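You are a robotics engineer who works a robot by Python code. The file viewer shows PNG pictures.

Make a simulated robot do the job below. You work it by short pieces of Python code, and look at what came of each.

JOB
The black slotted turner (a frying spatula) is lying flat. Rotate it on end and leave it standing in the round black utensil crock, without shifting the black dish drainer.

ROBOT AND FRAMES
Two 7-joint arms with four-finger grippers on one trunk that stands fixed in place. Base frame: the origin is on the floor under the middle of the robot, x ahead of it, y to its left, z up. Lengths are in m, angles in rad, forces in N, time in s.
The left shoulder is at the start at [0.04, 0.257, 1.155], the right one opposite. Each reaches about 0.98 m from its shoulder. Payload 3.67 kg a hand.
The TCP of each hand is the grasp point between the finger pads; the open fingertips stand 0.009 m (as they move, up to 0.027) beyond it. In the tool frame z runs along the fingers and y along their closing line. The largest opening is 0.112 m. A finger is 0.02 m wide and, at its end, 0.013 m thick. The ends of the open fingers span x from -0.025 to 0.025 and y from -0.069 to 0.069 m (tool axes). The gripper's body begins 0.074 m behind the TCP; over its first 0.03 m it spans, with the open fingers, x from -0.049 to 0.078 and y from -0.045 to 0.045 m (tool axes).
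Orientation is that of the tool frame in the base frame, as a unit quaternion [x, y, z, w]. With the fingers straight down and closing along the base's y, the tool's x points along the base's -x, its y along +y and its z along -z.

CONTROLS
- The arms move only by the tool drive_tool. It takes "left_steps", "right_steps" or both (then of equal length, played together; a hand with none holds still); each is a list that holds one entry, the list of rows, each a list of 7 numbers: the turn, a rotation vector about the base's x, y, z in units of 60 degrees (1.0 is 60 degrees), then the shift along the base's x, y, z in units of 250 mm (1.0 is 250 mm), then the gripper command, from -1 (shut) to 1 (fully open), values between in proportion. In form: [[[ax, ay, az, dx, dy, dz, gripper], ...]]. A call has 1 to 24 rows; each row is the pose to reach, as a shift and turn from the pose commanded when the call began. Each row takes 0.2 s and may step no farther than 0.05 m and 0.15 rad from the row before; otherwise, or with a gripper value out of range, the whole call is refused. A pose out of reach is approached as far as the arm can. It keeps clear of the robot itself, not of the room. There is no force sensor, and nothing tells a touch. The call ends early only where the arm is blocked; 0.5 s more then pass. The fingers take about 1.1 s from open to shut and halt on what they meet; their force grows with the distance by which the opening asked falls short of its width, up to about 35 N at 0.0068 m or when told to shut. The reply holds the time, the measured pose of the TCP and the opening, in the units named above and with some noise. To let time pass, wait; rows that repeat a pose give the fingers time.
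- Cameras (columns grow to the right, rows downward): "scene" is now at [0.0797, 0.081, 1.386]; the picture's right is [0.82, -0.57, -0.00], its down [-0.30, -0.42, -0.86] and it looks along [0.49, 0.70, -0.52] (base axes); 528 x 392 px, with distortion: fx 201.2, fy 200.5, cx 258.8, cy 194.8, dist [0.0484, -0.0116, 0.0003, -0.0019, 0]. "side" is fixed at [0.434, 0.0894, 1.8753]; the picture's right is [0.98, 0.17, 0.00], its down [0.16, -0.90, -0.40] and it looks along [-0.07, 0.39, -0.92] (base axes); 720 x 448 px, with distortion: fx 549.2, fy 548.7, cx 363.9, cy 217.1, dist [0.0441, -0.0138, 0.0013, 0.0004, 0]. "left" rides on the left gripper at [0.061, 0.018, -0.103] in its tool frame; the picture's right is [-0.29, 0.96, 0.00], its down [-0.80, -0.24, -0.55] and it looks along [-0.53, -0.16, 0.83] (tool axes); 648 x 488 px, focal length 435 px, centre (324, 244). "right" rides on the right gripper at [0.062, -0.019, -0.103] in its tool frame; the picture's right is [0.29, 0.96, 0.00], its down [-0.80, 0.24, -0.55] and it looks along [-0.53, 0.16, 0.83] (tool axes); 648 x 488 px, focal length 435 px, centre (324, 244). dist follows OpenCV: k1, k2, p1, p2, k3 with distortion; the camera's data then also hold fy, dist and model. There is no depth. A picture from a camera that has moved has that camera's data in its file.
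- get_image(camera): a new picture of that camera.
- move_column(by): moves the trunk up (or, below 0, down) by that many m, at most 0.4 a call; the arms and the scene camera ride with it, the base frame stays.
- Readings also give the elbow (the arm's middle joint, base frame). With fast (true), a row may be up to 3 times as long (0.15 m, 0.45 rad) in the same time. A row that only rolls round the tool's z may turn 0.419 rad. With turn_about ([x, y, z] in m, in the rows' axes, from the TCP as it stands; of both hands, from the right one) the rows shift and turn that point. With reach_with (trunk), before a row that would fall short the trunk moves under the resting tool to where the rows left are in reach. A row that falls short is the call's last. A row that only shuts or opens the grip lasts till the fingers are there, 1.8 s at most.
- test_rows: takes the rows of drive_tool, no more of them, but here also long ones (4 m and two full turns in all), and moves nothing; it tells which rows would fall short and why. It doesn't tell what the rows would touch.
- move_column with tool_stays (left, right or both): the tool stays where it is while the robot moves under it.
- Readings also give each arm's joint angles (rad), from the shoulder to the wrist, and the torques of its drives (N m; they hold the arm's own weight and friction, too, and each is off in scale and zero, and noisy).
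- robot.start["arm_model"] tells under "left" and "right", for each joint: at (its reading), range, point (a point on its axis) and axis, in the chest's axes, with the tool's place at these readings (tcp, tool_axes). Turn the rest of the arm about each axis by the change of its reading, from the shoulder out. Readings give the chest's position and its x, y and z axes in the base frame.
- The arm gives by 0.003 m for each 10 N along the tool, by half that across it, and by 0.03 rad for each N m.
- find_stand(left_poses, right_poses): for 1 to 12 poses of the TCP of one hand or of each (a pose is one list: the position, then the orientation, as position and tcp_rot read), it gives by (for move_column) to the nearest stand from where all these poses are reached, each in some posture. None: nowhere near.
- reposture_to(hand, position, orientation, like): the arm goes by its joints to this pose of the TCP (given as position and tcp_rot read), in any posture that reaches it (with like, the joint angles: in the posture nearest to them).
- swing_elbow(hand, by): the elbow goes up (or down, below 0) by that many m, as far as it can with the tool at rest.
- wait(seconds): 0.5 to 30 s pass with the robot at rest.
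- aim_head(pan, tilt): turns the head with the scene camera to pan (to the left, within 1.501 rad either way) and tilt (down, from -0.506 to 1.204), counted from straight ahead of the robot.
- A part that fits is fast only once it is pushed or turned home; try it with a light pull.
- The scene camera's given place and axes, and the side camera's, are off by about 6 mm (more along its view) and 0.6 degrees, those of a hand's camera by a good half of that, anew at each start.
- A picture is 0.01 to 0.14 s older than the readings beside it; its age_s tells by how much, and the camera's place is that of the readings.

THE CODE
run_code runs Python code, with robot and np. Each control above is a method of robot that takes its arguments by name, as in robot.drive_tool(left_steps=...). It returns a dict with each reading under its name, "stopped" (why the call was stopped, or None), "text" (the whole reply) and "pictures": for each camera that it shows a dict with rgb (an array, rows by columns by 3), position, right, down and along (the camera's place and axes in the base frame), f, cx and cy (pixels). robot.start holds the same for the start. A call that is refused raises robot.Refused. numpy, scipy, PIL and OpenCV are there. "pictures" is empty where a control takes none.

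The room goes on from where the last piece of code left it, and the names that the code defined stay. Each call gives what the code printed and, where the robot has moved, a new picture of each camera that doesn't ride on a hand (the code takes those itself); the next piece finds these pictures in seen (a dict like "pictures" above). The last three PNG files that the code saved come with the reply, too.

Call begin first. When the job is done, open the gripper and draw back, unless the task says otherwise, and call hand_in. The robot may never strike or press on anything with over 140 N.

Request:
begin()

```text
The code runs in /workdir/runs/start0.
clock: 0.0
left_position: [0.4693, 0.5119, 1.2265]
left_tcp_rot: [0.0, 1.0, -0.001, 0.0]
left_opening: 0.112
left_joint angles: [-0.087, 2.075, 0.403, 1.574, 2.093, -1.831, 0.201]
left_joint torques: [11.68, 21.68, 12.6, -5.27, 0.14, 0.14, -0.1]
left_elbow: [0.0866, 0.5553, 1.3316]
right_position: [0.4294, 0.0262, 1.1981]
right_tcp_rot: [0.0, 1.0, -0.001, -0.001]
right_opening: 0.112
right_joint angles: [1.854, 0.319, -1.215, 1.698, -1.225, 1.96, -1.646]
right_joint torques: [18.73, 1.67, 11.27, -4.42, -0.07, -0.03, -0.11]
right_elbow: [0.3663, -0.3394, 1.264]
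trunk travel left (down, up): [-0.275, 0.239]
chest position: [0.0049, 0.0021, 1.1545]
chest axes: [[1.0, 0.0002, -0.004], [-0.0002, 1.0, -0.002], [0.004, 0.002, 1.0]]
head pan, tilt: [0.965, 0.538]
at 0 s; pictures: scene, side
```

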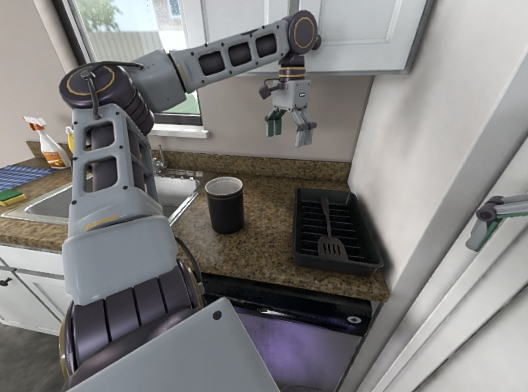

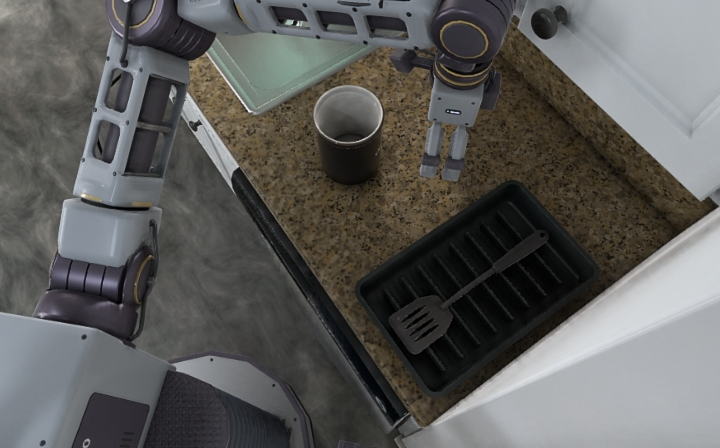

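```python
import json
from PIL import Image
def sv(p,name,scale=1,box=None):
    im=Image.fromarray(np.asarray(p['rgb']).astype(np.uint8))
    if box: im=im.crop(box)
    if scale!=1: im=im.resize((int(im.width*scale),int(im.height*scale)),Image.LANCZOS)
    im.save(name)
print(robot.start.keys())
print(robot.start['arm_model'])
for k,p in robot.start['pictures'].items():
    print(k,{a:b for a,b in p.items() if a!='rgb'})
r=robot.get_image(camera='left'); print(r.keys()); L0=r['pictures']['left']; print({a:b for a,b in L0.items() if a!='rgb'})
sv(L0,'l.png',1.5)
r=robot.get_image(camera='right'); R0=r['pictures']['right']; sv(R0,'r.png',1.5)
S0=robot.start['pictures']['side']; C0=robot.start['pictures']['scene']
sv(S0,'s.png',3,(280,60,640,420))
```

```text
dict_keys(['stopped', 'text', 'clock', 'left_position', 'left_tcp_rot', 'left_opening', 'left_joint angles', 'left_joint torques', 'left_elbow', 'right_position', 'right_tcp_rot', 'right_opening', 'right_joint angles', 'right_joint torques', 'right_elbow', 'trunk travel left (down, up)', 'chest position', 'chest axes', 'head pan, tilt', 'pictures', 'arm_model'])
{'left': {'at': [-0.08762, 2.07467, 0.40404, 1.57446, 2.09178, -1.83155, 0.20089], 'range': [[-1.15192, 2.96706], [-0.40143, 2.56563], [-2.56563, 2.56563], [0.03491, 2.51327], [-2.86234, 2.86234], [-2.00713, 2.00713], [-3.00197, 3.00197]], 'point': [[0.0354, 0.1788, 0.0014], [0.0354, 0.2542, 0.0016], [0.0397, 0.3465, 0.0525], [0.0802, 0.5555, 0.1799], [0.2024, 0.559, 0.2293], [0.4591, 0.5065, 0.301], [0.4595, 0.5066, 0.246]], 'axis': [[0.0, -1.0, -0.002], [0.9965, 0.0002, -0.0837], [-0.0404, -0.8747, -0.4829], [0.3244, 0.4457, -0.8344], [-0.9449, 0.1935, -0.264], [-0.1995, -0.9799, -0.0044], [-0.0071, -0.003, 1.0]], 'slides': [False, False, False, False, False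, False, False], 'tcp': [0.4607, 0.5071, 0.0795], 'tool_axes': [[-1.0, -0.0001, -0.0071], [-0.0001, 1.0, 0.003], [0.0071, 0.003, -1.0]]}, 'right': {'at': [1.85319, 0.3187, -1.2144, 1.69751, -1.22609, 1.95948, -1.6455], 'range': [[-1.15192, 2.96706], [-0.40143, 2.56563], [-2.56563, 2.56563], [0.03491, 2.51327], [-2.86234, 2.86234], [-2.00713, 2.00713], [-3.00197, 3.00197]], 'point': [[0.0354, -0.1834, 0.0007], [0.0354, -0.2589, 0.0005], [0.1315, -0.2919, 0.0288], [0.3615, -0.3404, 0.1082], [0.4, -0.229, 0.1673], [0.4181, 0.0214, 0.2712], [0.4185, 0.0216, 0.2162]], 'axis': [[0.0, -1.0, -0.002], [0.2825, 0.0019, -0.9593], [0.911, -0.3138, 0.2677], [-0.3696, -0.333, 0.8675], [0.0665, 0.9217, 0.3822], [-0.9972, 0.0747, -0.0066], [0.0069, 0.003, -1.0]], 'slides': [False, False, False, False, False, False, False], 'tcp': [0.4196, 0.0221, 0.0497], 'tool_axes': [[-1.0, 0.0001, -0.0069], [0.0001, 1.0, 0.003], [0.0069, 0.003, -1.0]]}}
scene {'position': array([0.0797, 0.081 , 1.386 ]), 'right': array([ 0.8218, -0.5698, -0.0021]), 'down': array([-0.2955, -0.423 , -0.8566]), 'along': array([ 0.4872,  0.7045, -0.516 ]), 'f': 201.2, 'cx': 258.8, 'cy': 194.8, 'fy': 200.5, 'dist': array([ 0.0484, -0.0116,  0.0003, -0.0019,  0.    ]), 'model': 'radial', 'age_s': 0.022}
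right {'position': array([0.3675, 0.009 , 1.3014]), 'right': array([-0.2874,  0.9578, -0.0016]), 'down': array([0.7982, 0.2404, 0.5523]), 'along': array([ 0.5295,  0.1575, -0.8336]), 'f': 435.3, 'cx': 324.0, 'cy': 244.0, 'age_s': 0.018}
left {'position': array([0.4097, 0.5315, 1.3288]), 'right': array([ 2.875e-01,  9.578e-01, -5.000e-04]), 'down': array([ 0.7977, -0.2392,  0.5535]), 'along': array([ 0.5301, -0.1596, -0.8328]), 'f': 435.3, 'cx': 324.0, 'cy': 244.0, 'age_s': 0.037}
side {'position': array([0.434 , 0.0894, 1.8753]), 'right': array([0.985 , 0.1723, 0.    ]), 'down': array([ 0.1583, -0.9047, -0.3956]), 'along': array([-0.0682,  0.3897, -0.9184]), 'f': 549.2, 'cx': 363.9, 'cy': 217.1, 'fy': 548.7, 'dist': array([ 0.0441, -0.0138,  0.0013,  0.0004,  0.    ]), 'model': 'radial', 'age_s': 0.015}
dict_keys(['stopped', 'text', 'taken', 'pictures'])
{'position': array([0.4097, 0.5315, 1.3288]), 'right': array([ 2.875e-01,  9.578e-01, -5.000e-04]), 'down': array([ 0.7977, -0.2392,  0.5535]), 'along': array([ 0.5301, -0.1596, -0.8328]), 'f': 435.3, 'cx': 324.0, 'cy': 244.0, 'age_s': 0.037}
at 0 s; pictures: l.png, r.png, s.png
```

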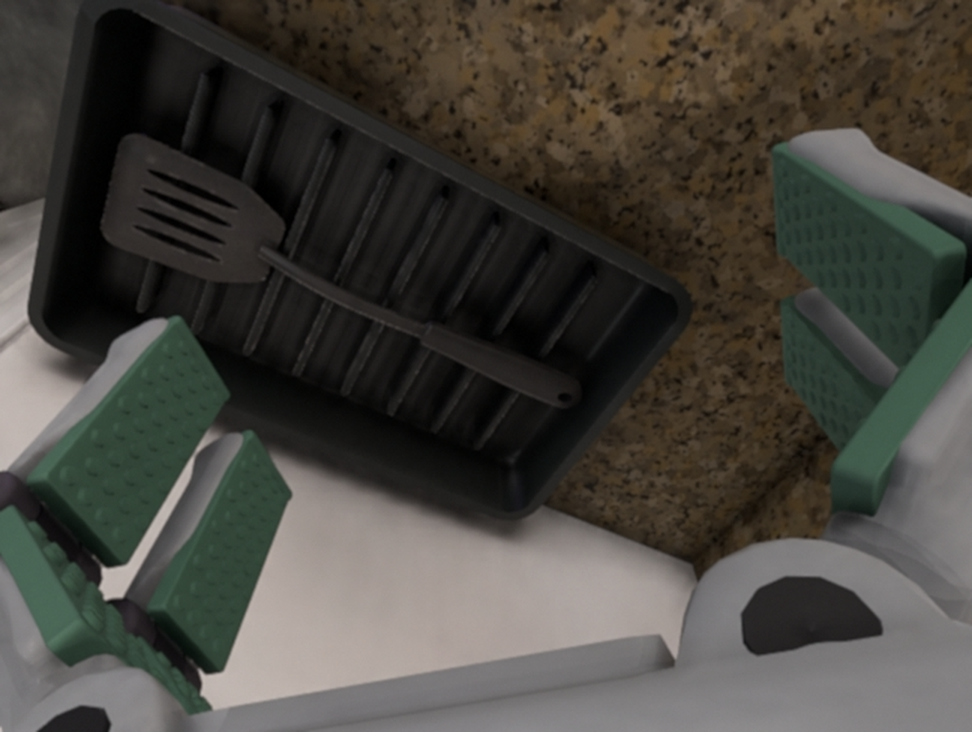

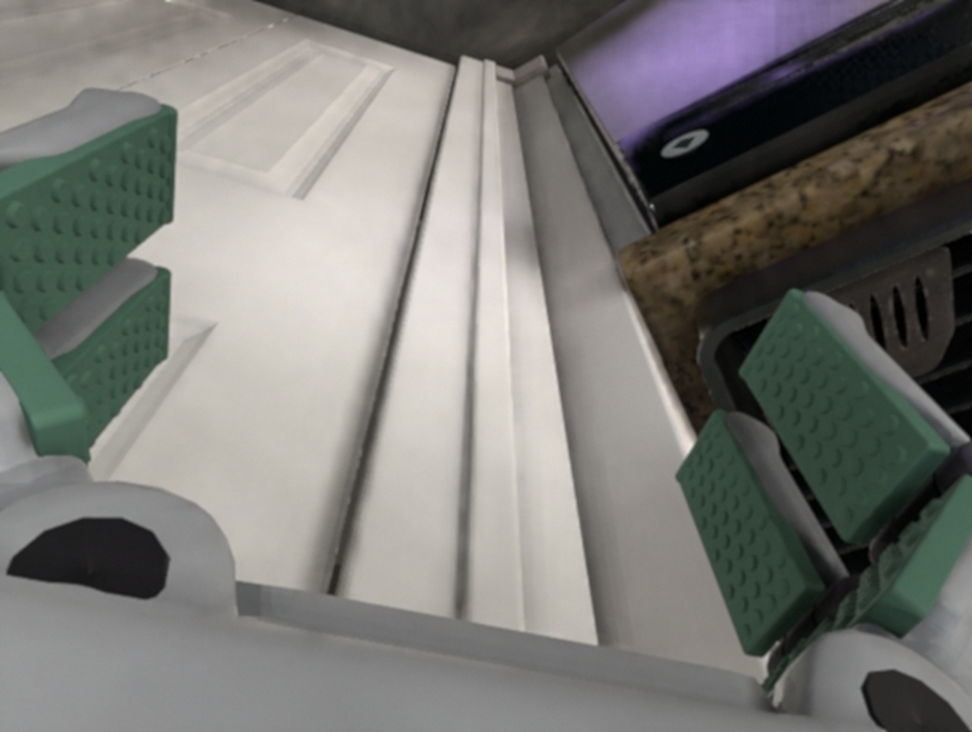

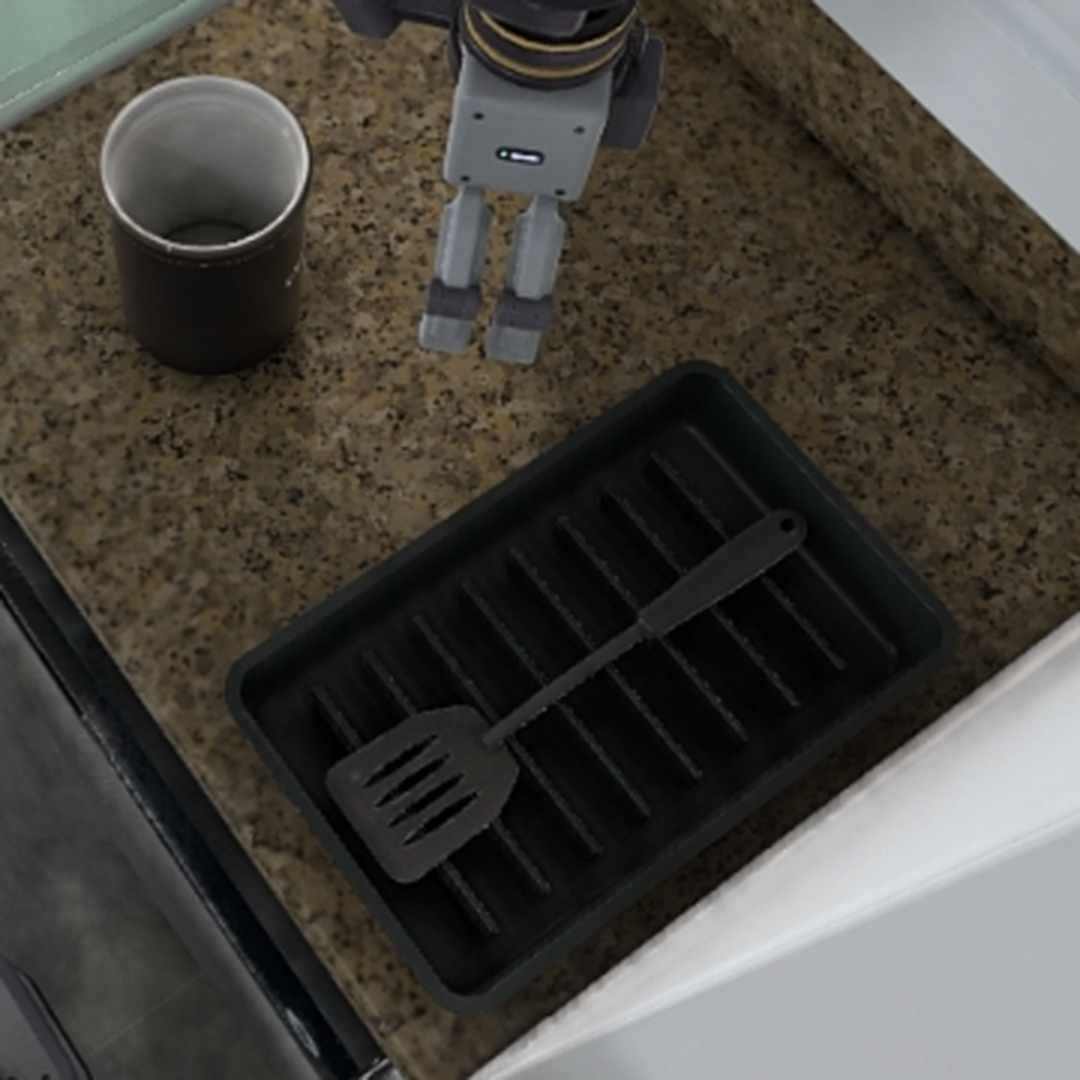

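```python
import cv2
from scipy.spatial.transform import Rotation as Rot
np.set_printoptions(precision=4,suppress=True,linewidth=150)
def K(p): return np.array([[p['f'],0,p['cx']],[0,p.get('fy',p['f']),p['cy']],[0,0,1.]])
def Rm(p): return np.array([p['right'],p['down'],p['along']])
def ray(p,uv):
    d=p.get('dist',np.zeros(5))
    n=cv2.undistortPoints(np.array([[uv]],float),K(p),np.array(d,float))[0,0]
    v=Rm(p).T@np.array([n[0],n[1],1]); return np.array(p['position']),v/np.linalg.norm(v)
def proj(p,X):
    X=np.atleast_2d(X).astype(float); c=(X-p['position'])@Rm(p).T
    o,_=cv2.projectPoints(c,np.zeros(3),np.zeros(3),K(p),np.array(p.get('dist',np.zeros(5)),float)); return o[:,0]
def tri(*obs):
    A=np.zeros((3,3));b=np.zeros(3);rs=[]
    for p,uv in obs:
        o,d=ray(p,uv);M=np.eye(3)-np.outer(d,d);A+=M;b+=M@o;rs.append((o,M))
    X=np.linalg.solve(A,b); return X,np.array([np.linalg.norm(M@(X-o)) for o,M in rs])
def onz(p,uv,z):
    o,d=ray(p,uv); return o+d*(z-o[2])/d[2]
s=lambda u,v:(S0,(280+u/3-.33,60+v/3-.33))
l=lambda u,v:(L0,(u/1.5,v/1.5))
print('hole',tri(s(788,524),l(564,397)))
print('handle start',tri(s(648,626),l(426,335)))
print('neck',tri(s(490,740),l(264,253)))
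print('bladeL',tri(s(332,772),l(128,137)))
print('bladeR',tri(s(405,881),l(104,235)))
print('drainer far left',tri(s(700,363),l(690,298)))
print('drainer far right',tri(s(955,640),l(522,518)))
print('drainer near right',tri(s(460,1010),l(32,330)))
print('drainer near left',tri(s(226,685),l(85,0)))
sv(C0,'c.png',4,(180,130,420,320))
```

```text
hole (array([0.6882, 0.5041, 0.9534]), array([0.0018, 0.0018]))
handle start (array([0.6124, 0.4266, 0.9504]), array([0.0024, 0.0024]))
neck (array([0.5306, 0.3451, 0.9399]), array([0.0024, 0.0024]))
bladeL (array([0.4427, 0.3084, 0.9478]), array([0.0014, 0.0014]))
bladeR (array([0.4914, 0.2564, 0.9427]), array([0.0009, 0.0009]))
drainer far left (array([0.6269, 0.5972, 0.9656]), array([0.002, 0.002]))
drainer far right (array([0.7829, 0.4454, 0.9653]), array([0.0041, 0.0041]))
drainer near right (array([0.5277, 0.1917, 0.968 ]), array([0.0016, 0.0016]))
drainer near left (array([0.3777, 0.3406, 0.9734]), array([0.0029, 0.0029]))
at 0 s; pictures: c.png
```

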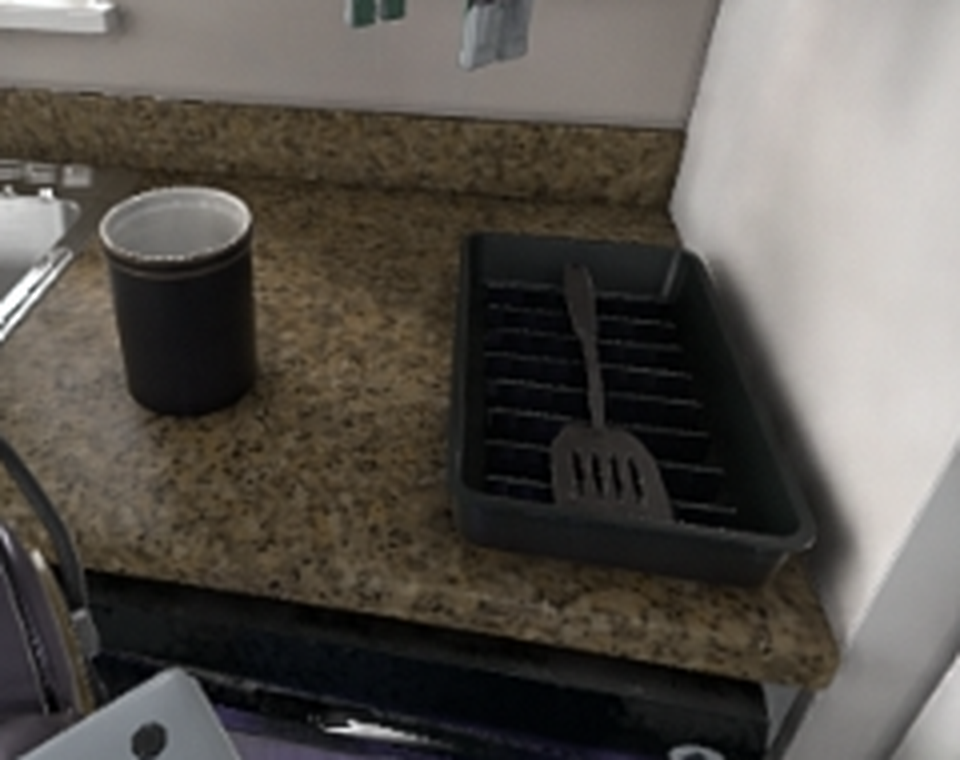

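```python
c=lambda u,v:(C0,(180+u/4-.375,130+v/4-.375))
X,e=tri(s(206,163),c(176,224)); print(X,e)
for uv in [(102,163),(310,163),(205,76),(205,250)]:
    print(onz(*s(*uv),X[2]))
for uv in [(100,232),(252,216),(180,187),(170,262)]:
    print(onz(*c(*uv),X[2]))
print('counter corner',tri(c(672,213),l(695,567)))
print('hole',tri(s(788,524),l(564,397),c(576,270)))
print('neck',tri(s(490,740),l(264,253),c(598,427)))
for z in [.89,.90,.91,.92]:
    print(z,onz(*s(210,374),z),onz(*c(185,414),z))
sv(C0,'c.png',2.5);sv(S0,'s.png',2)
```

```text
[0.3136 0.6167 1.0747] [0.0014 0.0014]
[0.2558 0.6051 1.0747]
[0.3736 0.6257 1.0747]
[0.303  0.6749 1.0747]
[0.3247 0.5585 1.0747]
[0.2579 0.6409 1.0747]
[0.3707 0.5955 1.0747]
[0.3468 0.679  1.0747]
[0.2828 0.5671 1.0747]
counter corner (array([0.9732, 0.5781, 0.9016]), array([0.0027, 0.0027]))
hole (array([0.688 , 0.5032, 0.9558]), array([0.0022, 0.0022, 0.0019]))
neck (array([0.5301, 0.3459, 0.9451]), array([0.0037, 0.0024, 0.0019]))
0.89 [0.3204 0.5731 0.89  ] [0.2968 0.6048 0.89  ]
0.9 [0.3215 0.5682 0.9   ] [0.2924 0.5942 0.9   ]
0.91 [0.3227 0.5633 0.91  ] [0.288  0.5837 0.91  ]
0.92 [0.3238 0.5584 0.92  ] [0.2836 0.5731 0.92  ]
at 0 s; pictures: c.png, s.png
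```

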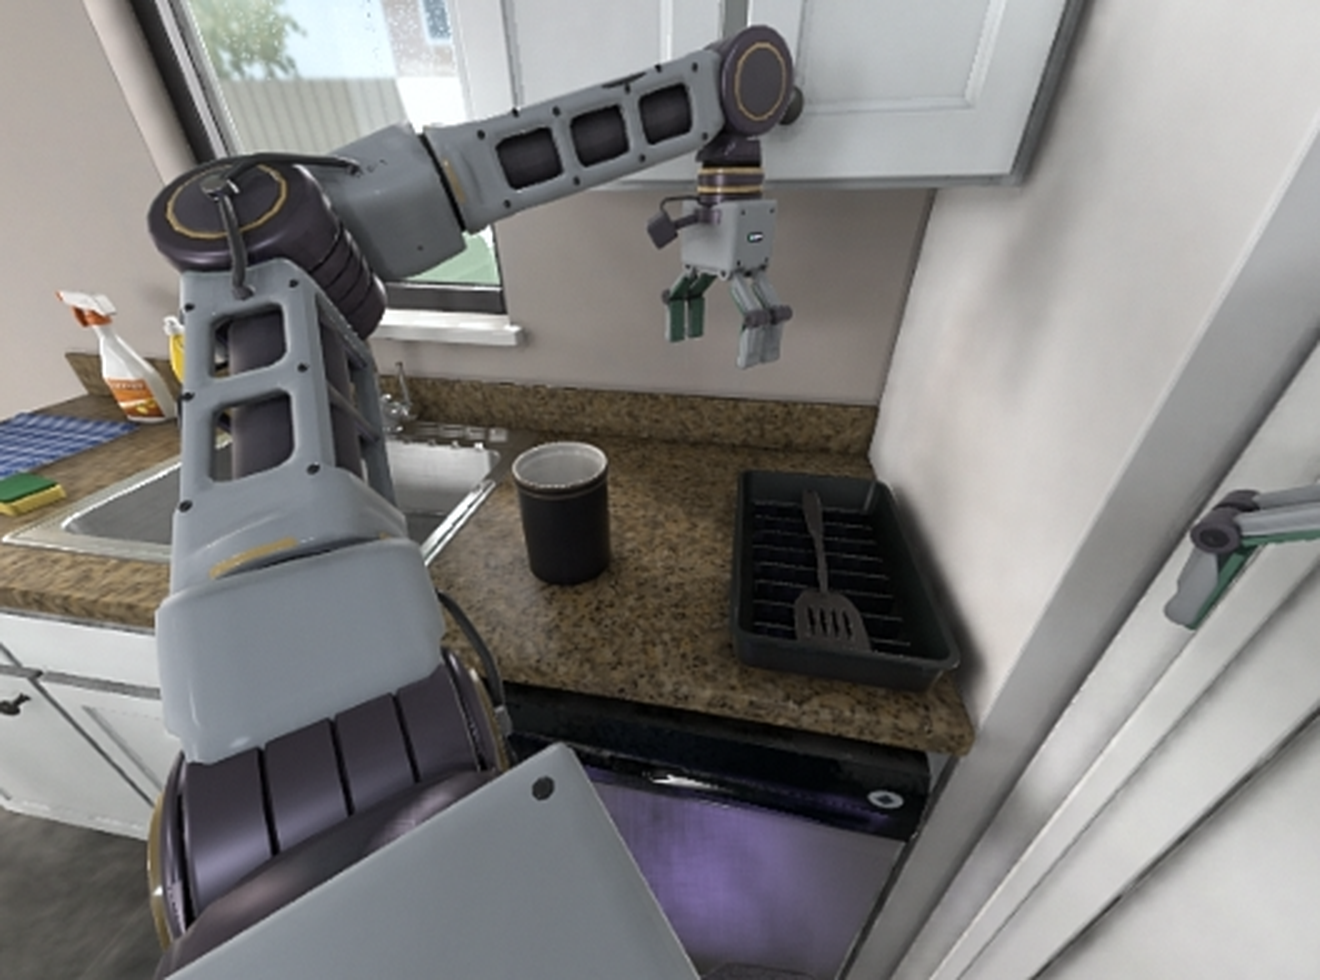

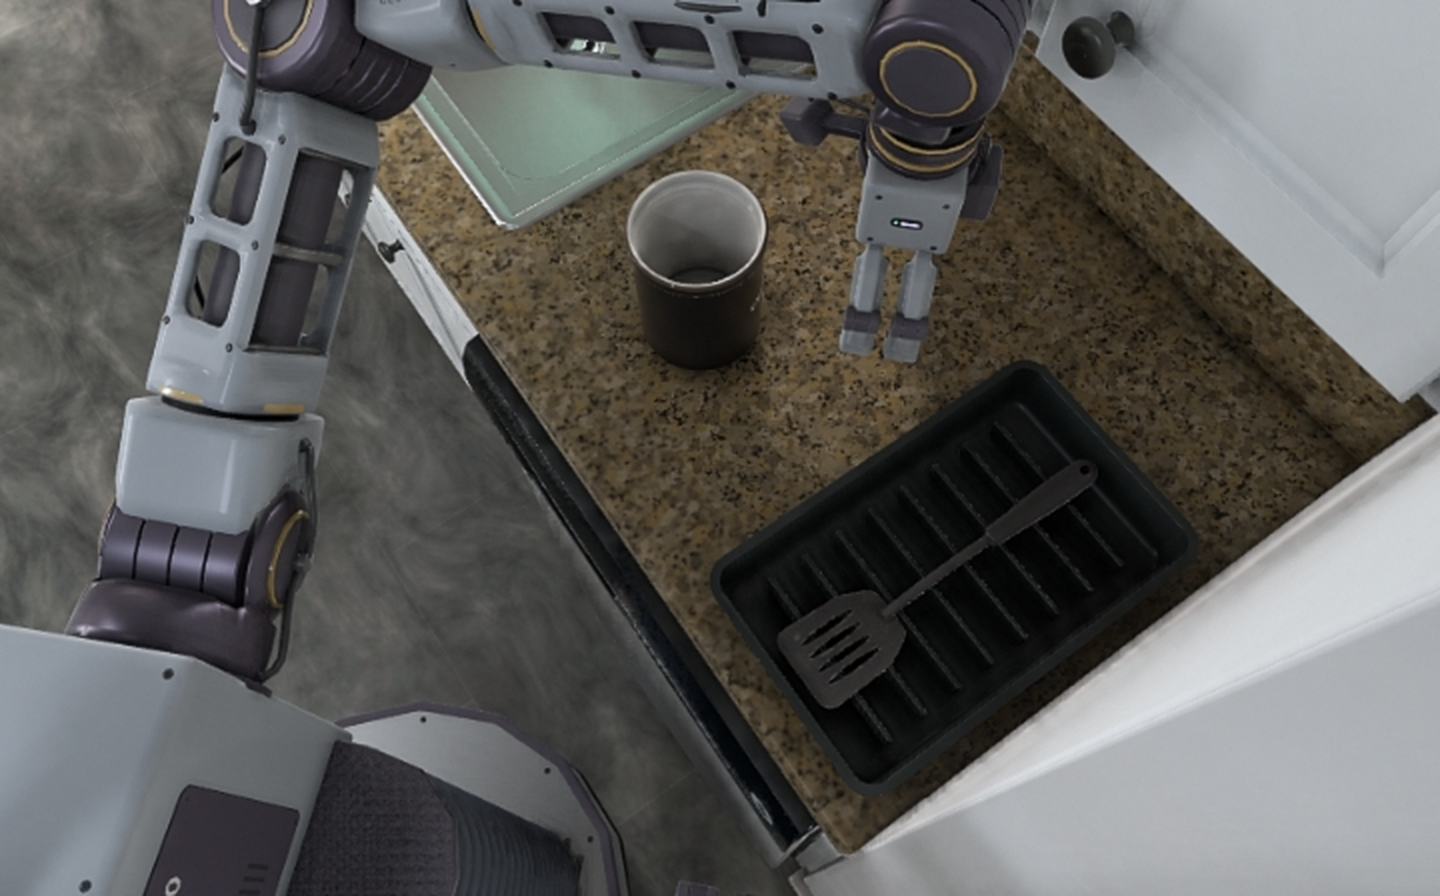

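```python
U=np.array([1,1,0])/np.sqrt(2);V=np.array([-1,1,0])/np.sqrt(2);Z=np.array([0,0,1.])
def uv(X): return np.array([X@U,X@V,X[2]])
def W(u,v,z): return u*U+v*V+z*Z
X,e=tri((C0,(1022/2.5,183/2.5)),(S0,(1400/2,400/2)));print('cab corner',uv(X),e)
X,e=tri((C0,(793/2.5,103/2.5)),(S0,(1088/2,47/2)));print('knob',uv(X),e)
for px in [(610,183),(1022,183)]:
    o,d=ray(C0,(px[0]/2.5,px[1]/2.5)); print(uv(o+d*(0.78-o@U)/(d@U)))
AM=robot.start['arm_model']['left']
at=np.array(AM['at']);rng=np.array(AM['range']);pts=np.array(AM['point']);axs=np.array(AM['axis'])
chest=np.array(robot.start['chest position']);CA=np.array(robot.start['chest axes']).T
def fk(q,dz=0):
    R=np.eye(3);t=np.zeros(3);P=[]
    for i in range(7):
        P.append(R@pts[i]+t)
        Ri=Rot.from_rotvec(axs[i]/np.linalg.norm(axs[i])*(q[i]-at[i])).as_matrix()
        t=t+R@(pts[i]-Ri@pts[i]);R=R@Ri
    p=R@np.array(AM['tcp'])+t;Rt=R@np.array(AM['tool_axes']).T
    f=lambda x:CA@x+chest+[0,0,dz]
    return f(p),CA@Rt,np.array([f(x) for x in P])
print(fk(at))
from scipy.optimize import least_squares
def ik(p,R,q0,dz=0):
    def res(q):
        a,b,_=fk(q,dz); return np.r_[(a-p)*10,Rot.from_matrix(b@R.T).as_rotvec()*3,(q-q0)*0.02]
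    r=least_squares(res,np.clip(q0,rng[:,0]+.06,rng[:,1]-.06),bounds=(rng[:,0]+.05,rng[:,1]-.05))
    return r.x,np.linalg.norm(r.fun[:6])
def frame(z,x):
    z=np.array(z,float);z/=np.linalg.norm(z);x=np.array(x,float);x=x-z*(x@z);x/=np.linalg.norm(x);return np.array([x,np.cross(z,x),z]).T
def pose(yaw,pitch,sgn=1):
    d=np.array([np.cos(np.radians(yaw)),np.sin(np.radians(yaw)),0]);a=np.radians(pitch)
    return frame(-Z*np.cos(a)+d*np.sin(a),sgn*(d*np.cos(a)+Z*np.sin(a)))
for sgn in [1,-1]:
    q0=at.copy(); q0[6]+= -2.36 if sgn==1 else .78
    qg,e=ik(W(.77,-.13,.97),pose(45,0,sgn),q0);print('grasp',sgn,qg,e,fk(qg)[2][3])
    for dz in [0,.15]:
      for yaw in [-20,0,20,45,90]:
        for z,pt in [(1.36,90),(1.16,90)]:
            q,e=ik(np.array([.314,.617,z]),pose(yaw,pt,sgn),qg,dz);print(dz,yaw,z,q,round(e,3),fk(q,dz)[2][3])
```

```text
cab corner [ 0.7667 -0.2508  1.3818] [0.0084 0.0084]
knob [ 0.741  -0.0264  1.4479] [0.0018 0.0018]
[0.78   0.1644 1.3834]
[ 0.78   -0.2648  1.3791]
(array([0.4658, 0.5095, 1.2311]), array([[-1.    , -0.0003,  0.0031],
       [-0.0003,  1.    ,  0.001 ],
       [-0.0031,  0.001 , -1.    ]]), array([[0.0403, 0.1809, 1.1554],
       [0.0403, 0.2563, 1.1555],
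       [0.0447, 0.3487, 1.2061],
       [0.0857, 0.558 , 1.333 ],
       [0.2081, 0.5616, 1.3819],
       [0.4651, 0.5093, 1.4527],
       [0.4653, 0.5093, 1.3976]]))
grasp 1 [-0.8662  2.3378  0.5252  1.3444  2.1674 -1.2516 -2.1684] 0.00018520028475070885 [0.2531 0.4982 1.2996]
0 -20 1.36 [ 0.6129  0.9237  1.1281  2.0554  1.5715 -1.8618 -2.952 ] 0.955 [0.16   0.5544 1.0091]
0 -20 1.16 [-1.1019  0.6163  1.4925  2.4633  1.4195 -0.4432 -2.952 ] 1.677 [-0.1979  0.4857  1.032 ]
0 0 1.36 [-0.6421  0.9409  1.7946  2.2341  1.5703 -1.1292 -2.952 ] 0.483 [-0.0743  0.5589  1.0143]
0 0 1.16 [-1.1019  0.5201  1.4689  2.4633  1.2833 -0.4048 -2.952 ] 0.852 [-0.2161  0.4588  1.0219]
0 20 1.36 [-0.461   0.921   1.665   2.3351  1.2143 -1.2476 -2.8866] 0.0 [-0.0457  0.5556  0.9893]
0 20 1.16 [ 1.7285  2.5156 -1.5708  2.4628  0.4861 -0.3799 -2.0876] 0.639 [-0.2224  0.4884  1.1137]
0 45 1.36 [ 1.367   2.5156 -0.7472  2.4633  0.8894 -0.9302 -1.9199] 0.021 [-0.2213  0.48    1.2338]
0 45 1.16 [ 1.2229  2.5156 -1.392   2.4633 -0.1231 -0.702  -1.2077] 0.767 [-0.2081  0.488   1.2517]
0 90 1.36 [ 0.5388  2.5156 -0.2646  2.2982  0.9341 -1.8039 -1.3733] 0.001 [-0.0765  0.4691  1.4117]
0 90 1.16 [ 0.1142  2.5156 -0.437   2.4633  0.8663 -1.821  -0.7379] 0.059 [0.0379 0.4733 1.4338]
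0.15 -20 1.36 [ 0.4226  0.6611  1.3285  2.2433  1.6028 -1.9571 -2.952 ] 1.471 [0.1531 0.4969 1.0732]
0.15 -20 1.16 [-1.1019  0.5072  1.1716  1.9904 -0.4547  0.9175 -1.5348] 0.001 [-0.2152  0.453   1.1619]
0.15 0 1.36 [-1.1019  0.5595  1.639   2.4633  1.4296 -0.5211 -2.952 ] 0.773 [-0.2112  0.4701  1.1806]
0.15 0 1.16 [-0.5591  2.5156 -1.2352  2.2258 -1.2181 -1.8478  0.2629] 0.001 [0.1909 0.487  1.526 ]
0.15 20 1.36 [-1.1019  0.4798  1.6408  2.4633  1.3112 -0.5188 -2.952 ] 0.144 [-0.2256  0.4471  1.1733]
0.15 20 1.16 [-0.3129  2.5156 -1.2275  2.4265 -0.9396 -1.6357  0.0855] 0.001 [0.1329 0.487  1.5561]
0.15 45 1.36 [ 1.3862  2.5156 -1.2157  2.4633  0.4032 -0.713  -1.682 ] 0.697 [-0.2203  0.4868  1.3656]
0.15 45 1.16 [-0.4702  2.4993 -0.9011  2.4633 -0.2855 -1.7155 -0.0049] 0.344 [0.1789 0.4872 1.5336]
0.15 90 1.36 [ 0.29    2.5156 -0.4303  2.4633  0.8651 -1.8193 -0.9179] 0.019 [-0.0107  0.4732  1.5792]
0.15 90 1.16 [-0.4923  2.5156 -0.3465  2.387   0.9024 -1.8112 -0.233 ] 0.001 [0.1987 0.4712 1.5363]
grasp -1 [-0.866   2.3379  0.525   1.3445  2.1675 -1.2515  0.9732] 0.00018500570163106493 [0.2531 0.4982 1.2996]
0 -20 1.36 [-0.2619  0.9892  1.5459  1.9158  1.9695 -1.3922 -0.3248] 0.0 [-0.002   0.5677  0.9948]
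0 -20 1.16 [-0.4568  0.5226  1.4276  2.0684  2.0595 -1.2862 -0.7451] 0.0 [-0.0829  0.4594  0.8944]
0 0 1.36 [-0.3712  0.9246  1.637   2.1446  1.6342 -1.256  -0.075 ] 0.0 [-0.0292  0.5563  0.983 ]
0 0 1.16 [-0.6116  0.3893  1.4553  2.3119  1.7981 -0.9424 -0.5486] 0.001 [-0.1364  0.4194  0.8971]
0 20 1.36 [-0.461   0.9209  1.6649  2.3352  1.2143 -1.2476  0.255 ] 0.0 [-0.0457  0.5556  0.9893]
0 20 1.16 [ 1.7274  2.5156 -1.5708  2.4629  0.483  -0.3795  1.0573] 0.639 [-0.2225  0.4884  1.114 ]
0 45 1.36 [ 1.367   2.5156 -0.7473  2.4633  0.8894 -0.9302  1.2217] 0.021 [-0.2213  0.48    1.2338]
0 45 1.16 [ 1.2225  2.5156 -1.392   2.4633 -0.1238 -0.7022  1.9347] 0.767 [-0.208   0.488   1.2518]
0 90 1.36 [ 0.5388  2.5156 -0.2646  2.2983  0.934  -1.8039  1.7684] 0.001 [-0.0765  0.4691  1.4117]
0 90 1.16 [ 0.114   2.5156 -0.437   2.4633  0.8663 -1.821   2.4038] 0.059 [0.0379 0.4733 1.4338]
0.15 -20 1.36 [-0.4062  0.6239  1.4739  2.0574  2.0343 -1.3132 -0.6201] 0.0 [-0.0622  0.4877  1.0594]
0.15 -20 1.16 [-0.5893  0.322   1.2344  1.9906  2.1419 -1.2195 -1.1533] 0.001 [-0.1308  0.3965  1.0304]
0.15 0 1.36 [-0.5556  0.5044  1.5263  2.2995  1.748  -1.0173 -0.3993] 0.001 [-0.1126  0.4544  1.0565]
0.15 0 1.16 [ 0.8695  2.3791 -1.8038  2.3481 -1.5686 -0.892   2.952 ] 0.614 [-0.1421  0.5218  1.4497]
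0.15 20 1.36 [-0.7674  0.4779  1.5465  2.4633  1.2884 -0.7743  0.0456] 0.141 [-0.1656  0.4466  1.091 ]
0.15 20 1.16 [ 0.4969  2.4121 -1.607   2.427  -1.2024 -1.1343  2.952 ] 0.004 [-0.0754  0.5147  1.5163]
0.15 45 1.36 [ 1.3862  2.5156 -1.2159  2.4633  0.4029 -0.713   1.4598] 0.697 [-0.2203  0.4868  1.3656]
0.15 45 1.16 [-0.2383  2.3736 -1.0092  2.4633 -0.4089 -1.649   2.952 ] 0.343 [0.1122 0.5202 1.5285]
0.15 90 1.36 [ 0.2899  2.5156 -0.4303  2.4633  0.8651 -1.8193  2.2238] 0.019 [-0.0107  0.4732  1.5792]
0.15 90 1.16 [-0.4925  2.5156 -0.3465  2.387   0.9024 -1.8112  2.9087] 0.001 [0.1988 0.4712 1.5363]
at 0 s; pictures: none, as the robot has not moved
```

```python
import time
def ikm(p,R,q0,dz=0):
    mid=rng.mean(1);half=(rng[:,1]-rng[:,0])/2
    def res(q):
        a,b,_=fk(q,dz); w=((q-mid)/half); w[6]=0
        return np.r_[(a-p)*30,Rot.from_matrix(b@R.T).as_rotvec()*10,0.15*w**5]
    lo=rng[:,0].copy();hi=rng[:,1].copy();lo[6]=-9;hi[6]=9
    r=least_squares(res,q0,bounds=(lo,hi),max_nfev=40)
    q=r.x;return q,np.linalg.norm(r.fun[:6]),np.minimum(q-rng[:,0],rng[:,1]-q)[:6].min()
t=time.time()
for dz in [0,.2]:
  for yaw in [-45,-20,0,90,110]:
    q0=np.array([-.3,1.2,1.4,2,1.9,-1.3,0]) if yaw<45 else np.array([0.1,2.3,-.2,2.2,1.,-1.7,2])
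    for z,pt in [(1.36,80),(1.25,85),(1.18,70)]:
        q,e,m=ikm(np.array([.314,.617,z]),pose(yaw,pt,-1),q0,dz);print(dz,yaw,z,q.round(2),round(e,3),round(m,2),uv(fk(q,dz)[2][3]).round(2));q0=q
print(time.time()-t)
```

```text
0 -45 1.36 [-0.35  1.22  1.51  1.55  2.33 -1.7  -0.56] 0.002 0.3 [0.43 0.41 1.07]
0 -45 1.25 [-0.35  0.93  1.41  1.71  2.32 -1.65 -0.71] 0.001 0.36 [0.38 0.41 0.98]
0 -45 1.18 [-0.6   0.93  1.46  1.75  2.25 -1.71 -0.83] 0.002 0.3 [0.35 0.44 1.  ]
0 -20 1.36 [-0.37  1.09  1.63  1.86  1.96 -1.51 -0.29] 0.001 0.49 [0.4  0.42 1.03]
0 -20 1.25 [-0.35  0.76  1.51  2.02  1.97 -1.42 -0.48] 0.0 0.49 [0.34 0.4  0.94]
0 -20 1.18 [-0.52  0.74  1.53  2.04  1.91 -1.51 -0.52] 0.001 0.47 [0.31 0.42 0.95]
0 0 1.36 [-0.37  1.04  1.66  2.08  1.62 -1.45 -0.02] 0.0 0.44 [0.39 0.42 1.02]
0 0 1.25 [-0.33  0.66  1.53  2.26  1.6  -1.3  -0.23] 0.001 0.26 [0.32 0.38 0.91]
0 0 1.18 [-0.48  0.64  1.54  2.26  1.58 -1.42 -0.24] 0.001 0.25 [0.29 0.4  0.92]
0 90 1.36 [ 0.59  2.39 -0.19  2.22  1.03 -1.87  1.65] 0.004 0.13 [0.3  0.41 1.38]
0 90 1.25 [ 0.51  2.38 -0.4   2.42  0.87 -1.88  1.96] 0.007 0.09 [0.32 0.4  1.38]
0 90 1.18 [ 0.54  2.33 -0.47  2.42  1.05 -1.78  2.02] 0.006 0.09 [0.33 0.41 1.37]
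0 110 1.36 [ 0.27  2.57 -0.14  2.03  1.26 -2.01  1.86] 0.045 0.0 [0.31 0.32 1.45]
0 110 1.25 [ 0.14  2.53 -0.24  2.21  1.21 -2.01  2.18] 0.007 0.0 [0.35 0.31 1.44]
0 110 1.18 [ 0.18  2.43 -0.27  2.22  1.34 -1.9   2.26] 0.004 0.1 [0.37 0.33 1.42]
0.2 -45 1.36 [-0.49  0.81  1.37  1.76  2.29 -1.66 -0.88] 0.001 0.35 [0.34 0.42 1.16]
0.2 -45 1.25 [-0.5   0.63  1.23  1.73  2.27 -1.64 -1.12] 0.001 0.37 [0.29 0.4  1.12]
0.2 -45 1.18 [-0.63  0.65  1.19  1.75  2.11 -1.63 -1.22] 0.001 0.38 [0.28 0.42 1.14]
0.2 -20 1.36 [-0.43  0.6   1.46  2.06  1.94 -1.43 -0.63] 0.0 0.45 [0.29 0.39 1.11]
0.2 -20 1.25 [-0.41  0.35  1.33  2.04  1.93 -1.4  -0.92] 0.0 0.47 [0.23 0.34 1.06]
0.2 -20 1.18 [-0.52  0.37  1.28  2.04  1.78 -1.43 -0.93] 0.0 0.47 [0.21 0.37 1.07]
0.2 0 1.36 [-0.38  0.47  1.47  2.3   1.58 -1.3  -0.38] 0.002 0.21 [0.27 0.36 1.08]
0.2 0 1.25 [-0.35  0.15  1.35  2.28  1.61 -1.2  -0.75] 0.002 0.23 [0.19 0.29 1.03]
0.2 0 1.18 [-0.44  0.17  1.28  2.26  1.44 -1.28 -0.71] 0.002 0.25 [0.18 0.31 1.04]
0.2 90 1.36 [ 0.37  2.36 -0.49  2.47  0.88 -1.83  2.19] 0.008 0.04 [0.35 0.38 1.59]
0.2 90 1.25 [-0.14  2.36 -0.44  2.45  0.8  -1.85  2.63] 0.007 0.07 [0.44 0.29 1.59]
0.2 90 1.18 [-0.09  2.24 -0.5   2.42  0.83 -1.68  2.6 ] 0.005 0.09 [0.44 0.32 1.56]
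0.2 110 1.36 [ 0.03  2.46 -0.28  2.25  1.25 -1.95  2.39] 0.005 0.06 [0.39 0.3  1.62]
0.2 110 1.25 [-0.36  2.43 -0.24  2.23  1.23 -1.92  2.71] 0.004 0.09 [0.46 0.23 1.59]
0.2 110 1.18 [-0.34  2.31 -0.26  2.22  1.24 -1.75  2.72] 0.002 0.26 [0.47 0.26 1.56]
4.44775915145874
at 0 s; pictures: none, as the robot has not moved
```

```python
from scipy.spatial.transform import Slerp
cmd={'p':np.array(robot.start['left_position']),'R':Rot.from_quat(robot.start['left_tcp_rot']).as_matrix(),'g':1.0}
last=robot.start
def mkrows(wps,g=None,ds=.025,da=.09):
    g=cmd['g'] if g is None else g
    p0,R0=cmd['p'],cmd['R'];out=[]
    for p1,R1 in wps:
        rv=Rot.from_matrix(R1@R0.T).as_rotvec()
        n=max(1,int(np.ceil(max(np.linalg.norm(p1-p0)/ds,np.linalg.norm(rv)/da))))
        for i in range(1,n+1):
            out.append((p0+(p1-p0)*i/n,Rot.from_rotvec(rv*i/n).as_matrix()@R0))
        p0,R0=p1,R1
    return out,g
def torows(ps,g):
    return [[*(Rot.from_matrix(R@cmd['R'].T).as_rotvec()/np.radians(60)),*((p-cmd['p'])/.25),g] for p,R in ps]
def fl(rows): return [[[float(x) for x in r] for r in rows]]
def report(r):
    p=np.array(r['left_position']);R=Rot.from_quat(r['left_tcp_rot']).as_matrix()
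    print('t',r['clock'],'stop',r['stopped'],'uvz',uv(p),'err',p-cmd['p'],'rot',Rot.from_matrix(R@cmd['R'].T).as_rotvec(),'open',r['left_opening'])
    print('  q',r['left_joint angles'],'tau',r['left_joint torques'],'elbow uvz',uv(np.array(r['left_elbow'])),'chest',r['chest position'])
def go(wps,g=None,ds=.025,da=.09):
    global last
    ps,g=mkrows(wps,g,ds,da)
    for i in range(0,len(ps),24):
        ch=ps[i:i+24]
        r=robot.drive_tool(left_steps=fl(torows(ch,g)));last=r
        cmd['p'],cmd['R'],cmd['g']=ch[-1][0],ch[-1][1],g
        report(r)
        if r['stopped'] or np.linalg.norm(np.array(r['left_position'])-cmd['p'])>.008:
            print(r['text']);raise RuntimeError('stopped')
    return r
def test(wps):
    r=robot.test_rows(left_steps=fl(torows(wps,cmd['g'])));print(r['text'])
def cam(n='left'): return robot.get_image(camera=n)['pictures'][n]
Rg=pose(45,0,-1)
wps=[(W(.64,.03,1.20),cmd['R']),(W(.63,-.11,1.11),Rg)]
test(wps+[(W(.70,-.13,1.06),Rg),(W(.78,-.13,1.04),Rg),(W(.78,-.13,.965),Rg)])
r=go(wps);print(r['text'])
L1=cam();sv(L1,'l.png',2)
```

```text
every row is in reach
t 3.6 stop None uvz [ 0.6295 -0.1092  1.1118] err [-0.001   0.0002  0.0018] rot [-0.0018 -0.0008 -0.0014] open 0.112
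  q [-0.312, 2.316, 0.384, 1.785, 2.257, -1.407, 1.21] tau [15.05, 13.35, 11.61, -7.85, 0.18, 0.1, -0.09] elbow uvz [0.4594 0.2546 1.3818] chest [0.0058, 0.0009, 1.1527]
clock: 3.6
left_position: [0.5223, 0.3679, 1.1118]
left_tcp_rot: [-0.382, 0.924, -0.001, 0.0]
left_opening: 0.112
left_joint angles: [-0.312, 2.316, 0.384, 1.785, 2.257, -1.407, 1.21]
left_joint torques: [15.05, 13.35, 11.61, -7.85, 0.18, 0.1, -0.09]
left_elbow: [0.1448, 0.5049, 1.3818]
right_position: [0.4296, 0.0258, 1.1982]
right_tcp_rot: [0.0, 1.0, -0.001, -0.001]
right_opening: 0.112
right_joint angles: [1.854, 0.316, -1.215, 1.695, -1.225, 1.962, -1.644]
right_joint torques: [19.04, 1.39, 10.65, -4.62, -0.03, 0.05, -0.07]
right_elbow: [0.3691, -0.3391, 1.2622]
left joints allow a turn about the tool's z of: [4.363, -1.92]
trunk travel left (down, up): [-0.275, 0.239]
chest position: [0.0058, 0.0009, 1.1527]
chest axes: [[1.0, -0.0001, -0.0042], [0.0001, 1.0, -0.0014], [0.0042, 0.0014, 1.0]]
head pan, tilt: [0.963, 0.538]
at 4 s; pictures: scene, side, l.png
```

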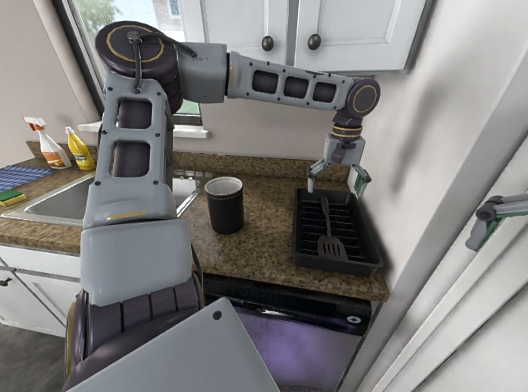

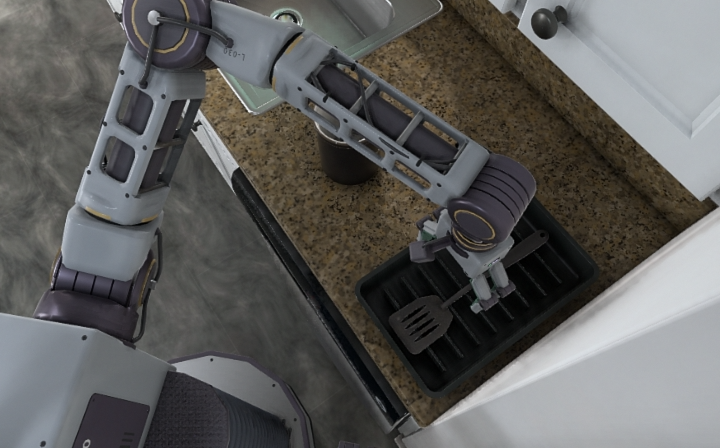

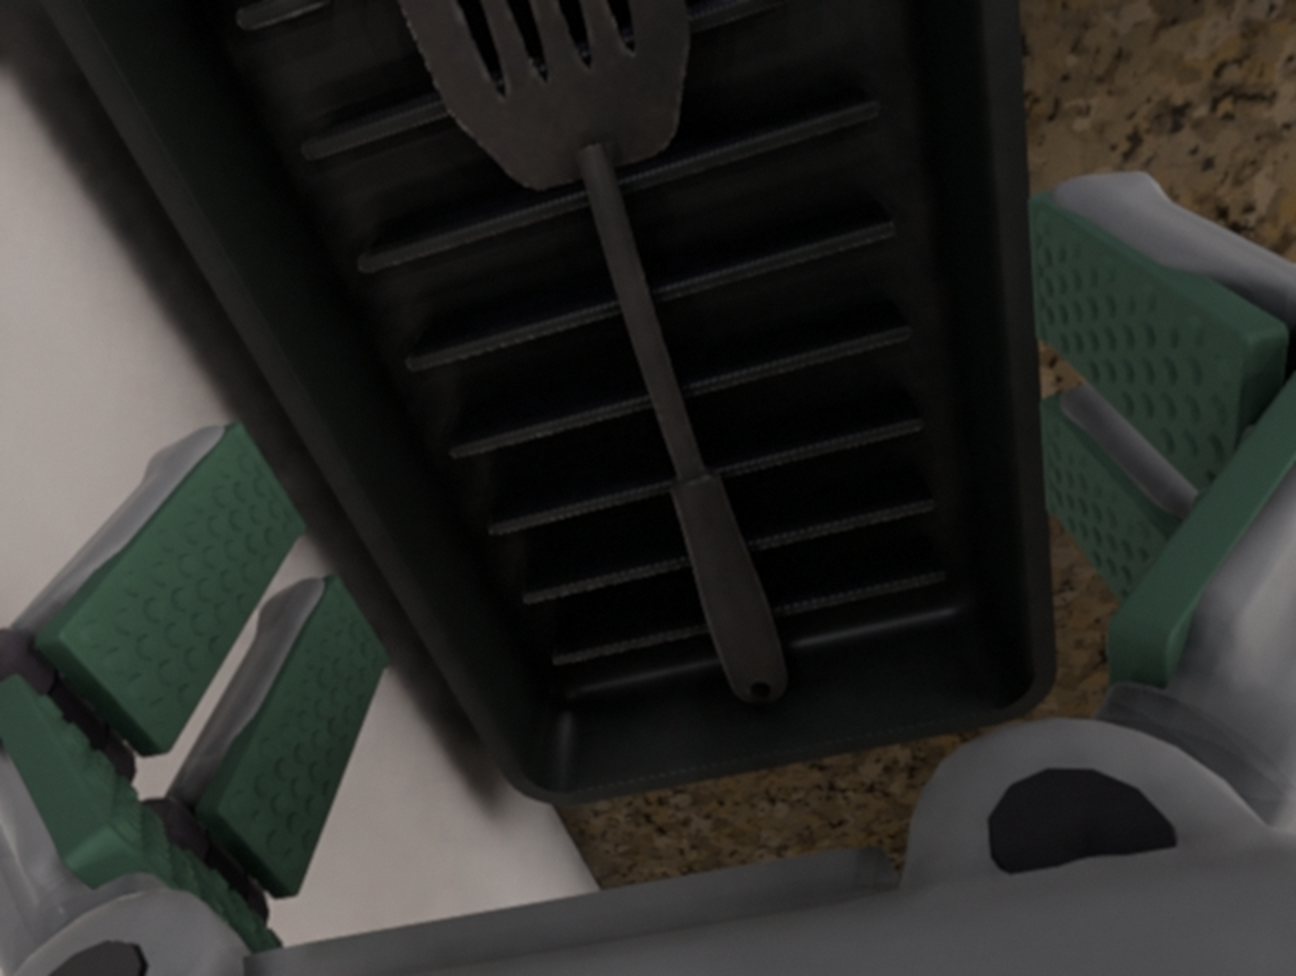

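```python
go([(W(.70,-.09,1.05),Rg)],g=0.0)
robot.wait(seconds=.5)
L2=cam();sv(L2,'l2.png',2)
go([(W(.775,-.13,1.02),Rg)])
robot.wait(seconds=.5)
L3=cam();sv(L3,'l3.png',2)
```

```text
t 4.9 stop None uvz [ 0.7014 -0.0919  1.0523] err [ 0.0024 -0.0003  0.0023] rot [-0.     -0.     -0.0014] open 0.0557
  q [-0.456, 2.274, 0.344, 1.655, 2.185, -1.333, 1.08] tau [17.08, 14.5, 11.85, -6.93, 0.07, 0.26, -0.09] elbow uvz [0.4888 0.2456 1.3516] chest [0.0059, 0.001, 1.1527]
t 6.8 stop None uvz [ 0.7716 -0.1307  1.0204] err [-0.0019 -0.0029  0.0004] rot [-0.     -0.     -0.0014] open 0.0557
  q [-0.763, 2.361, 0.496, 1.337, 2.213, -1.328, 0.956] tau [20.94, 11.72, 11.24, -7.03, 0.05, 0.23, -0.07] elbow uvz [0.5172 0.1789 1.3224] chest [0.0062, 0.001, 1.1522]
at 7 s; pictures: scene, side, l2.png, l3.png
```

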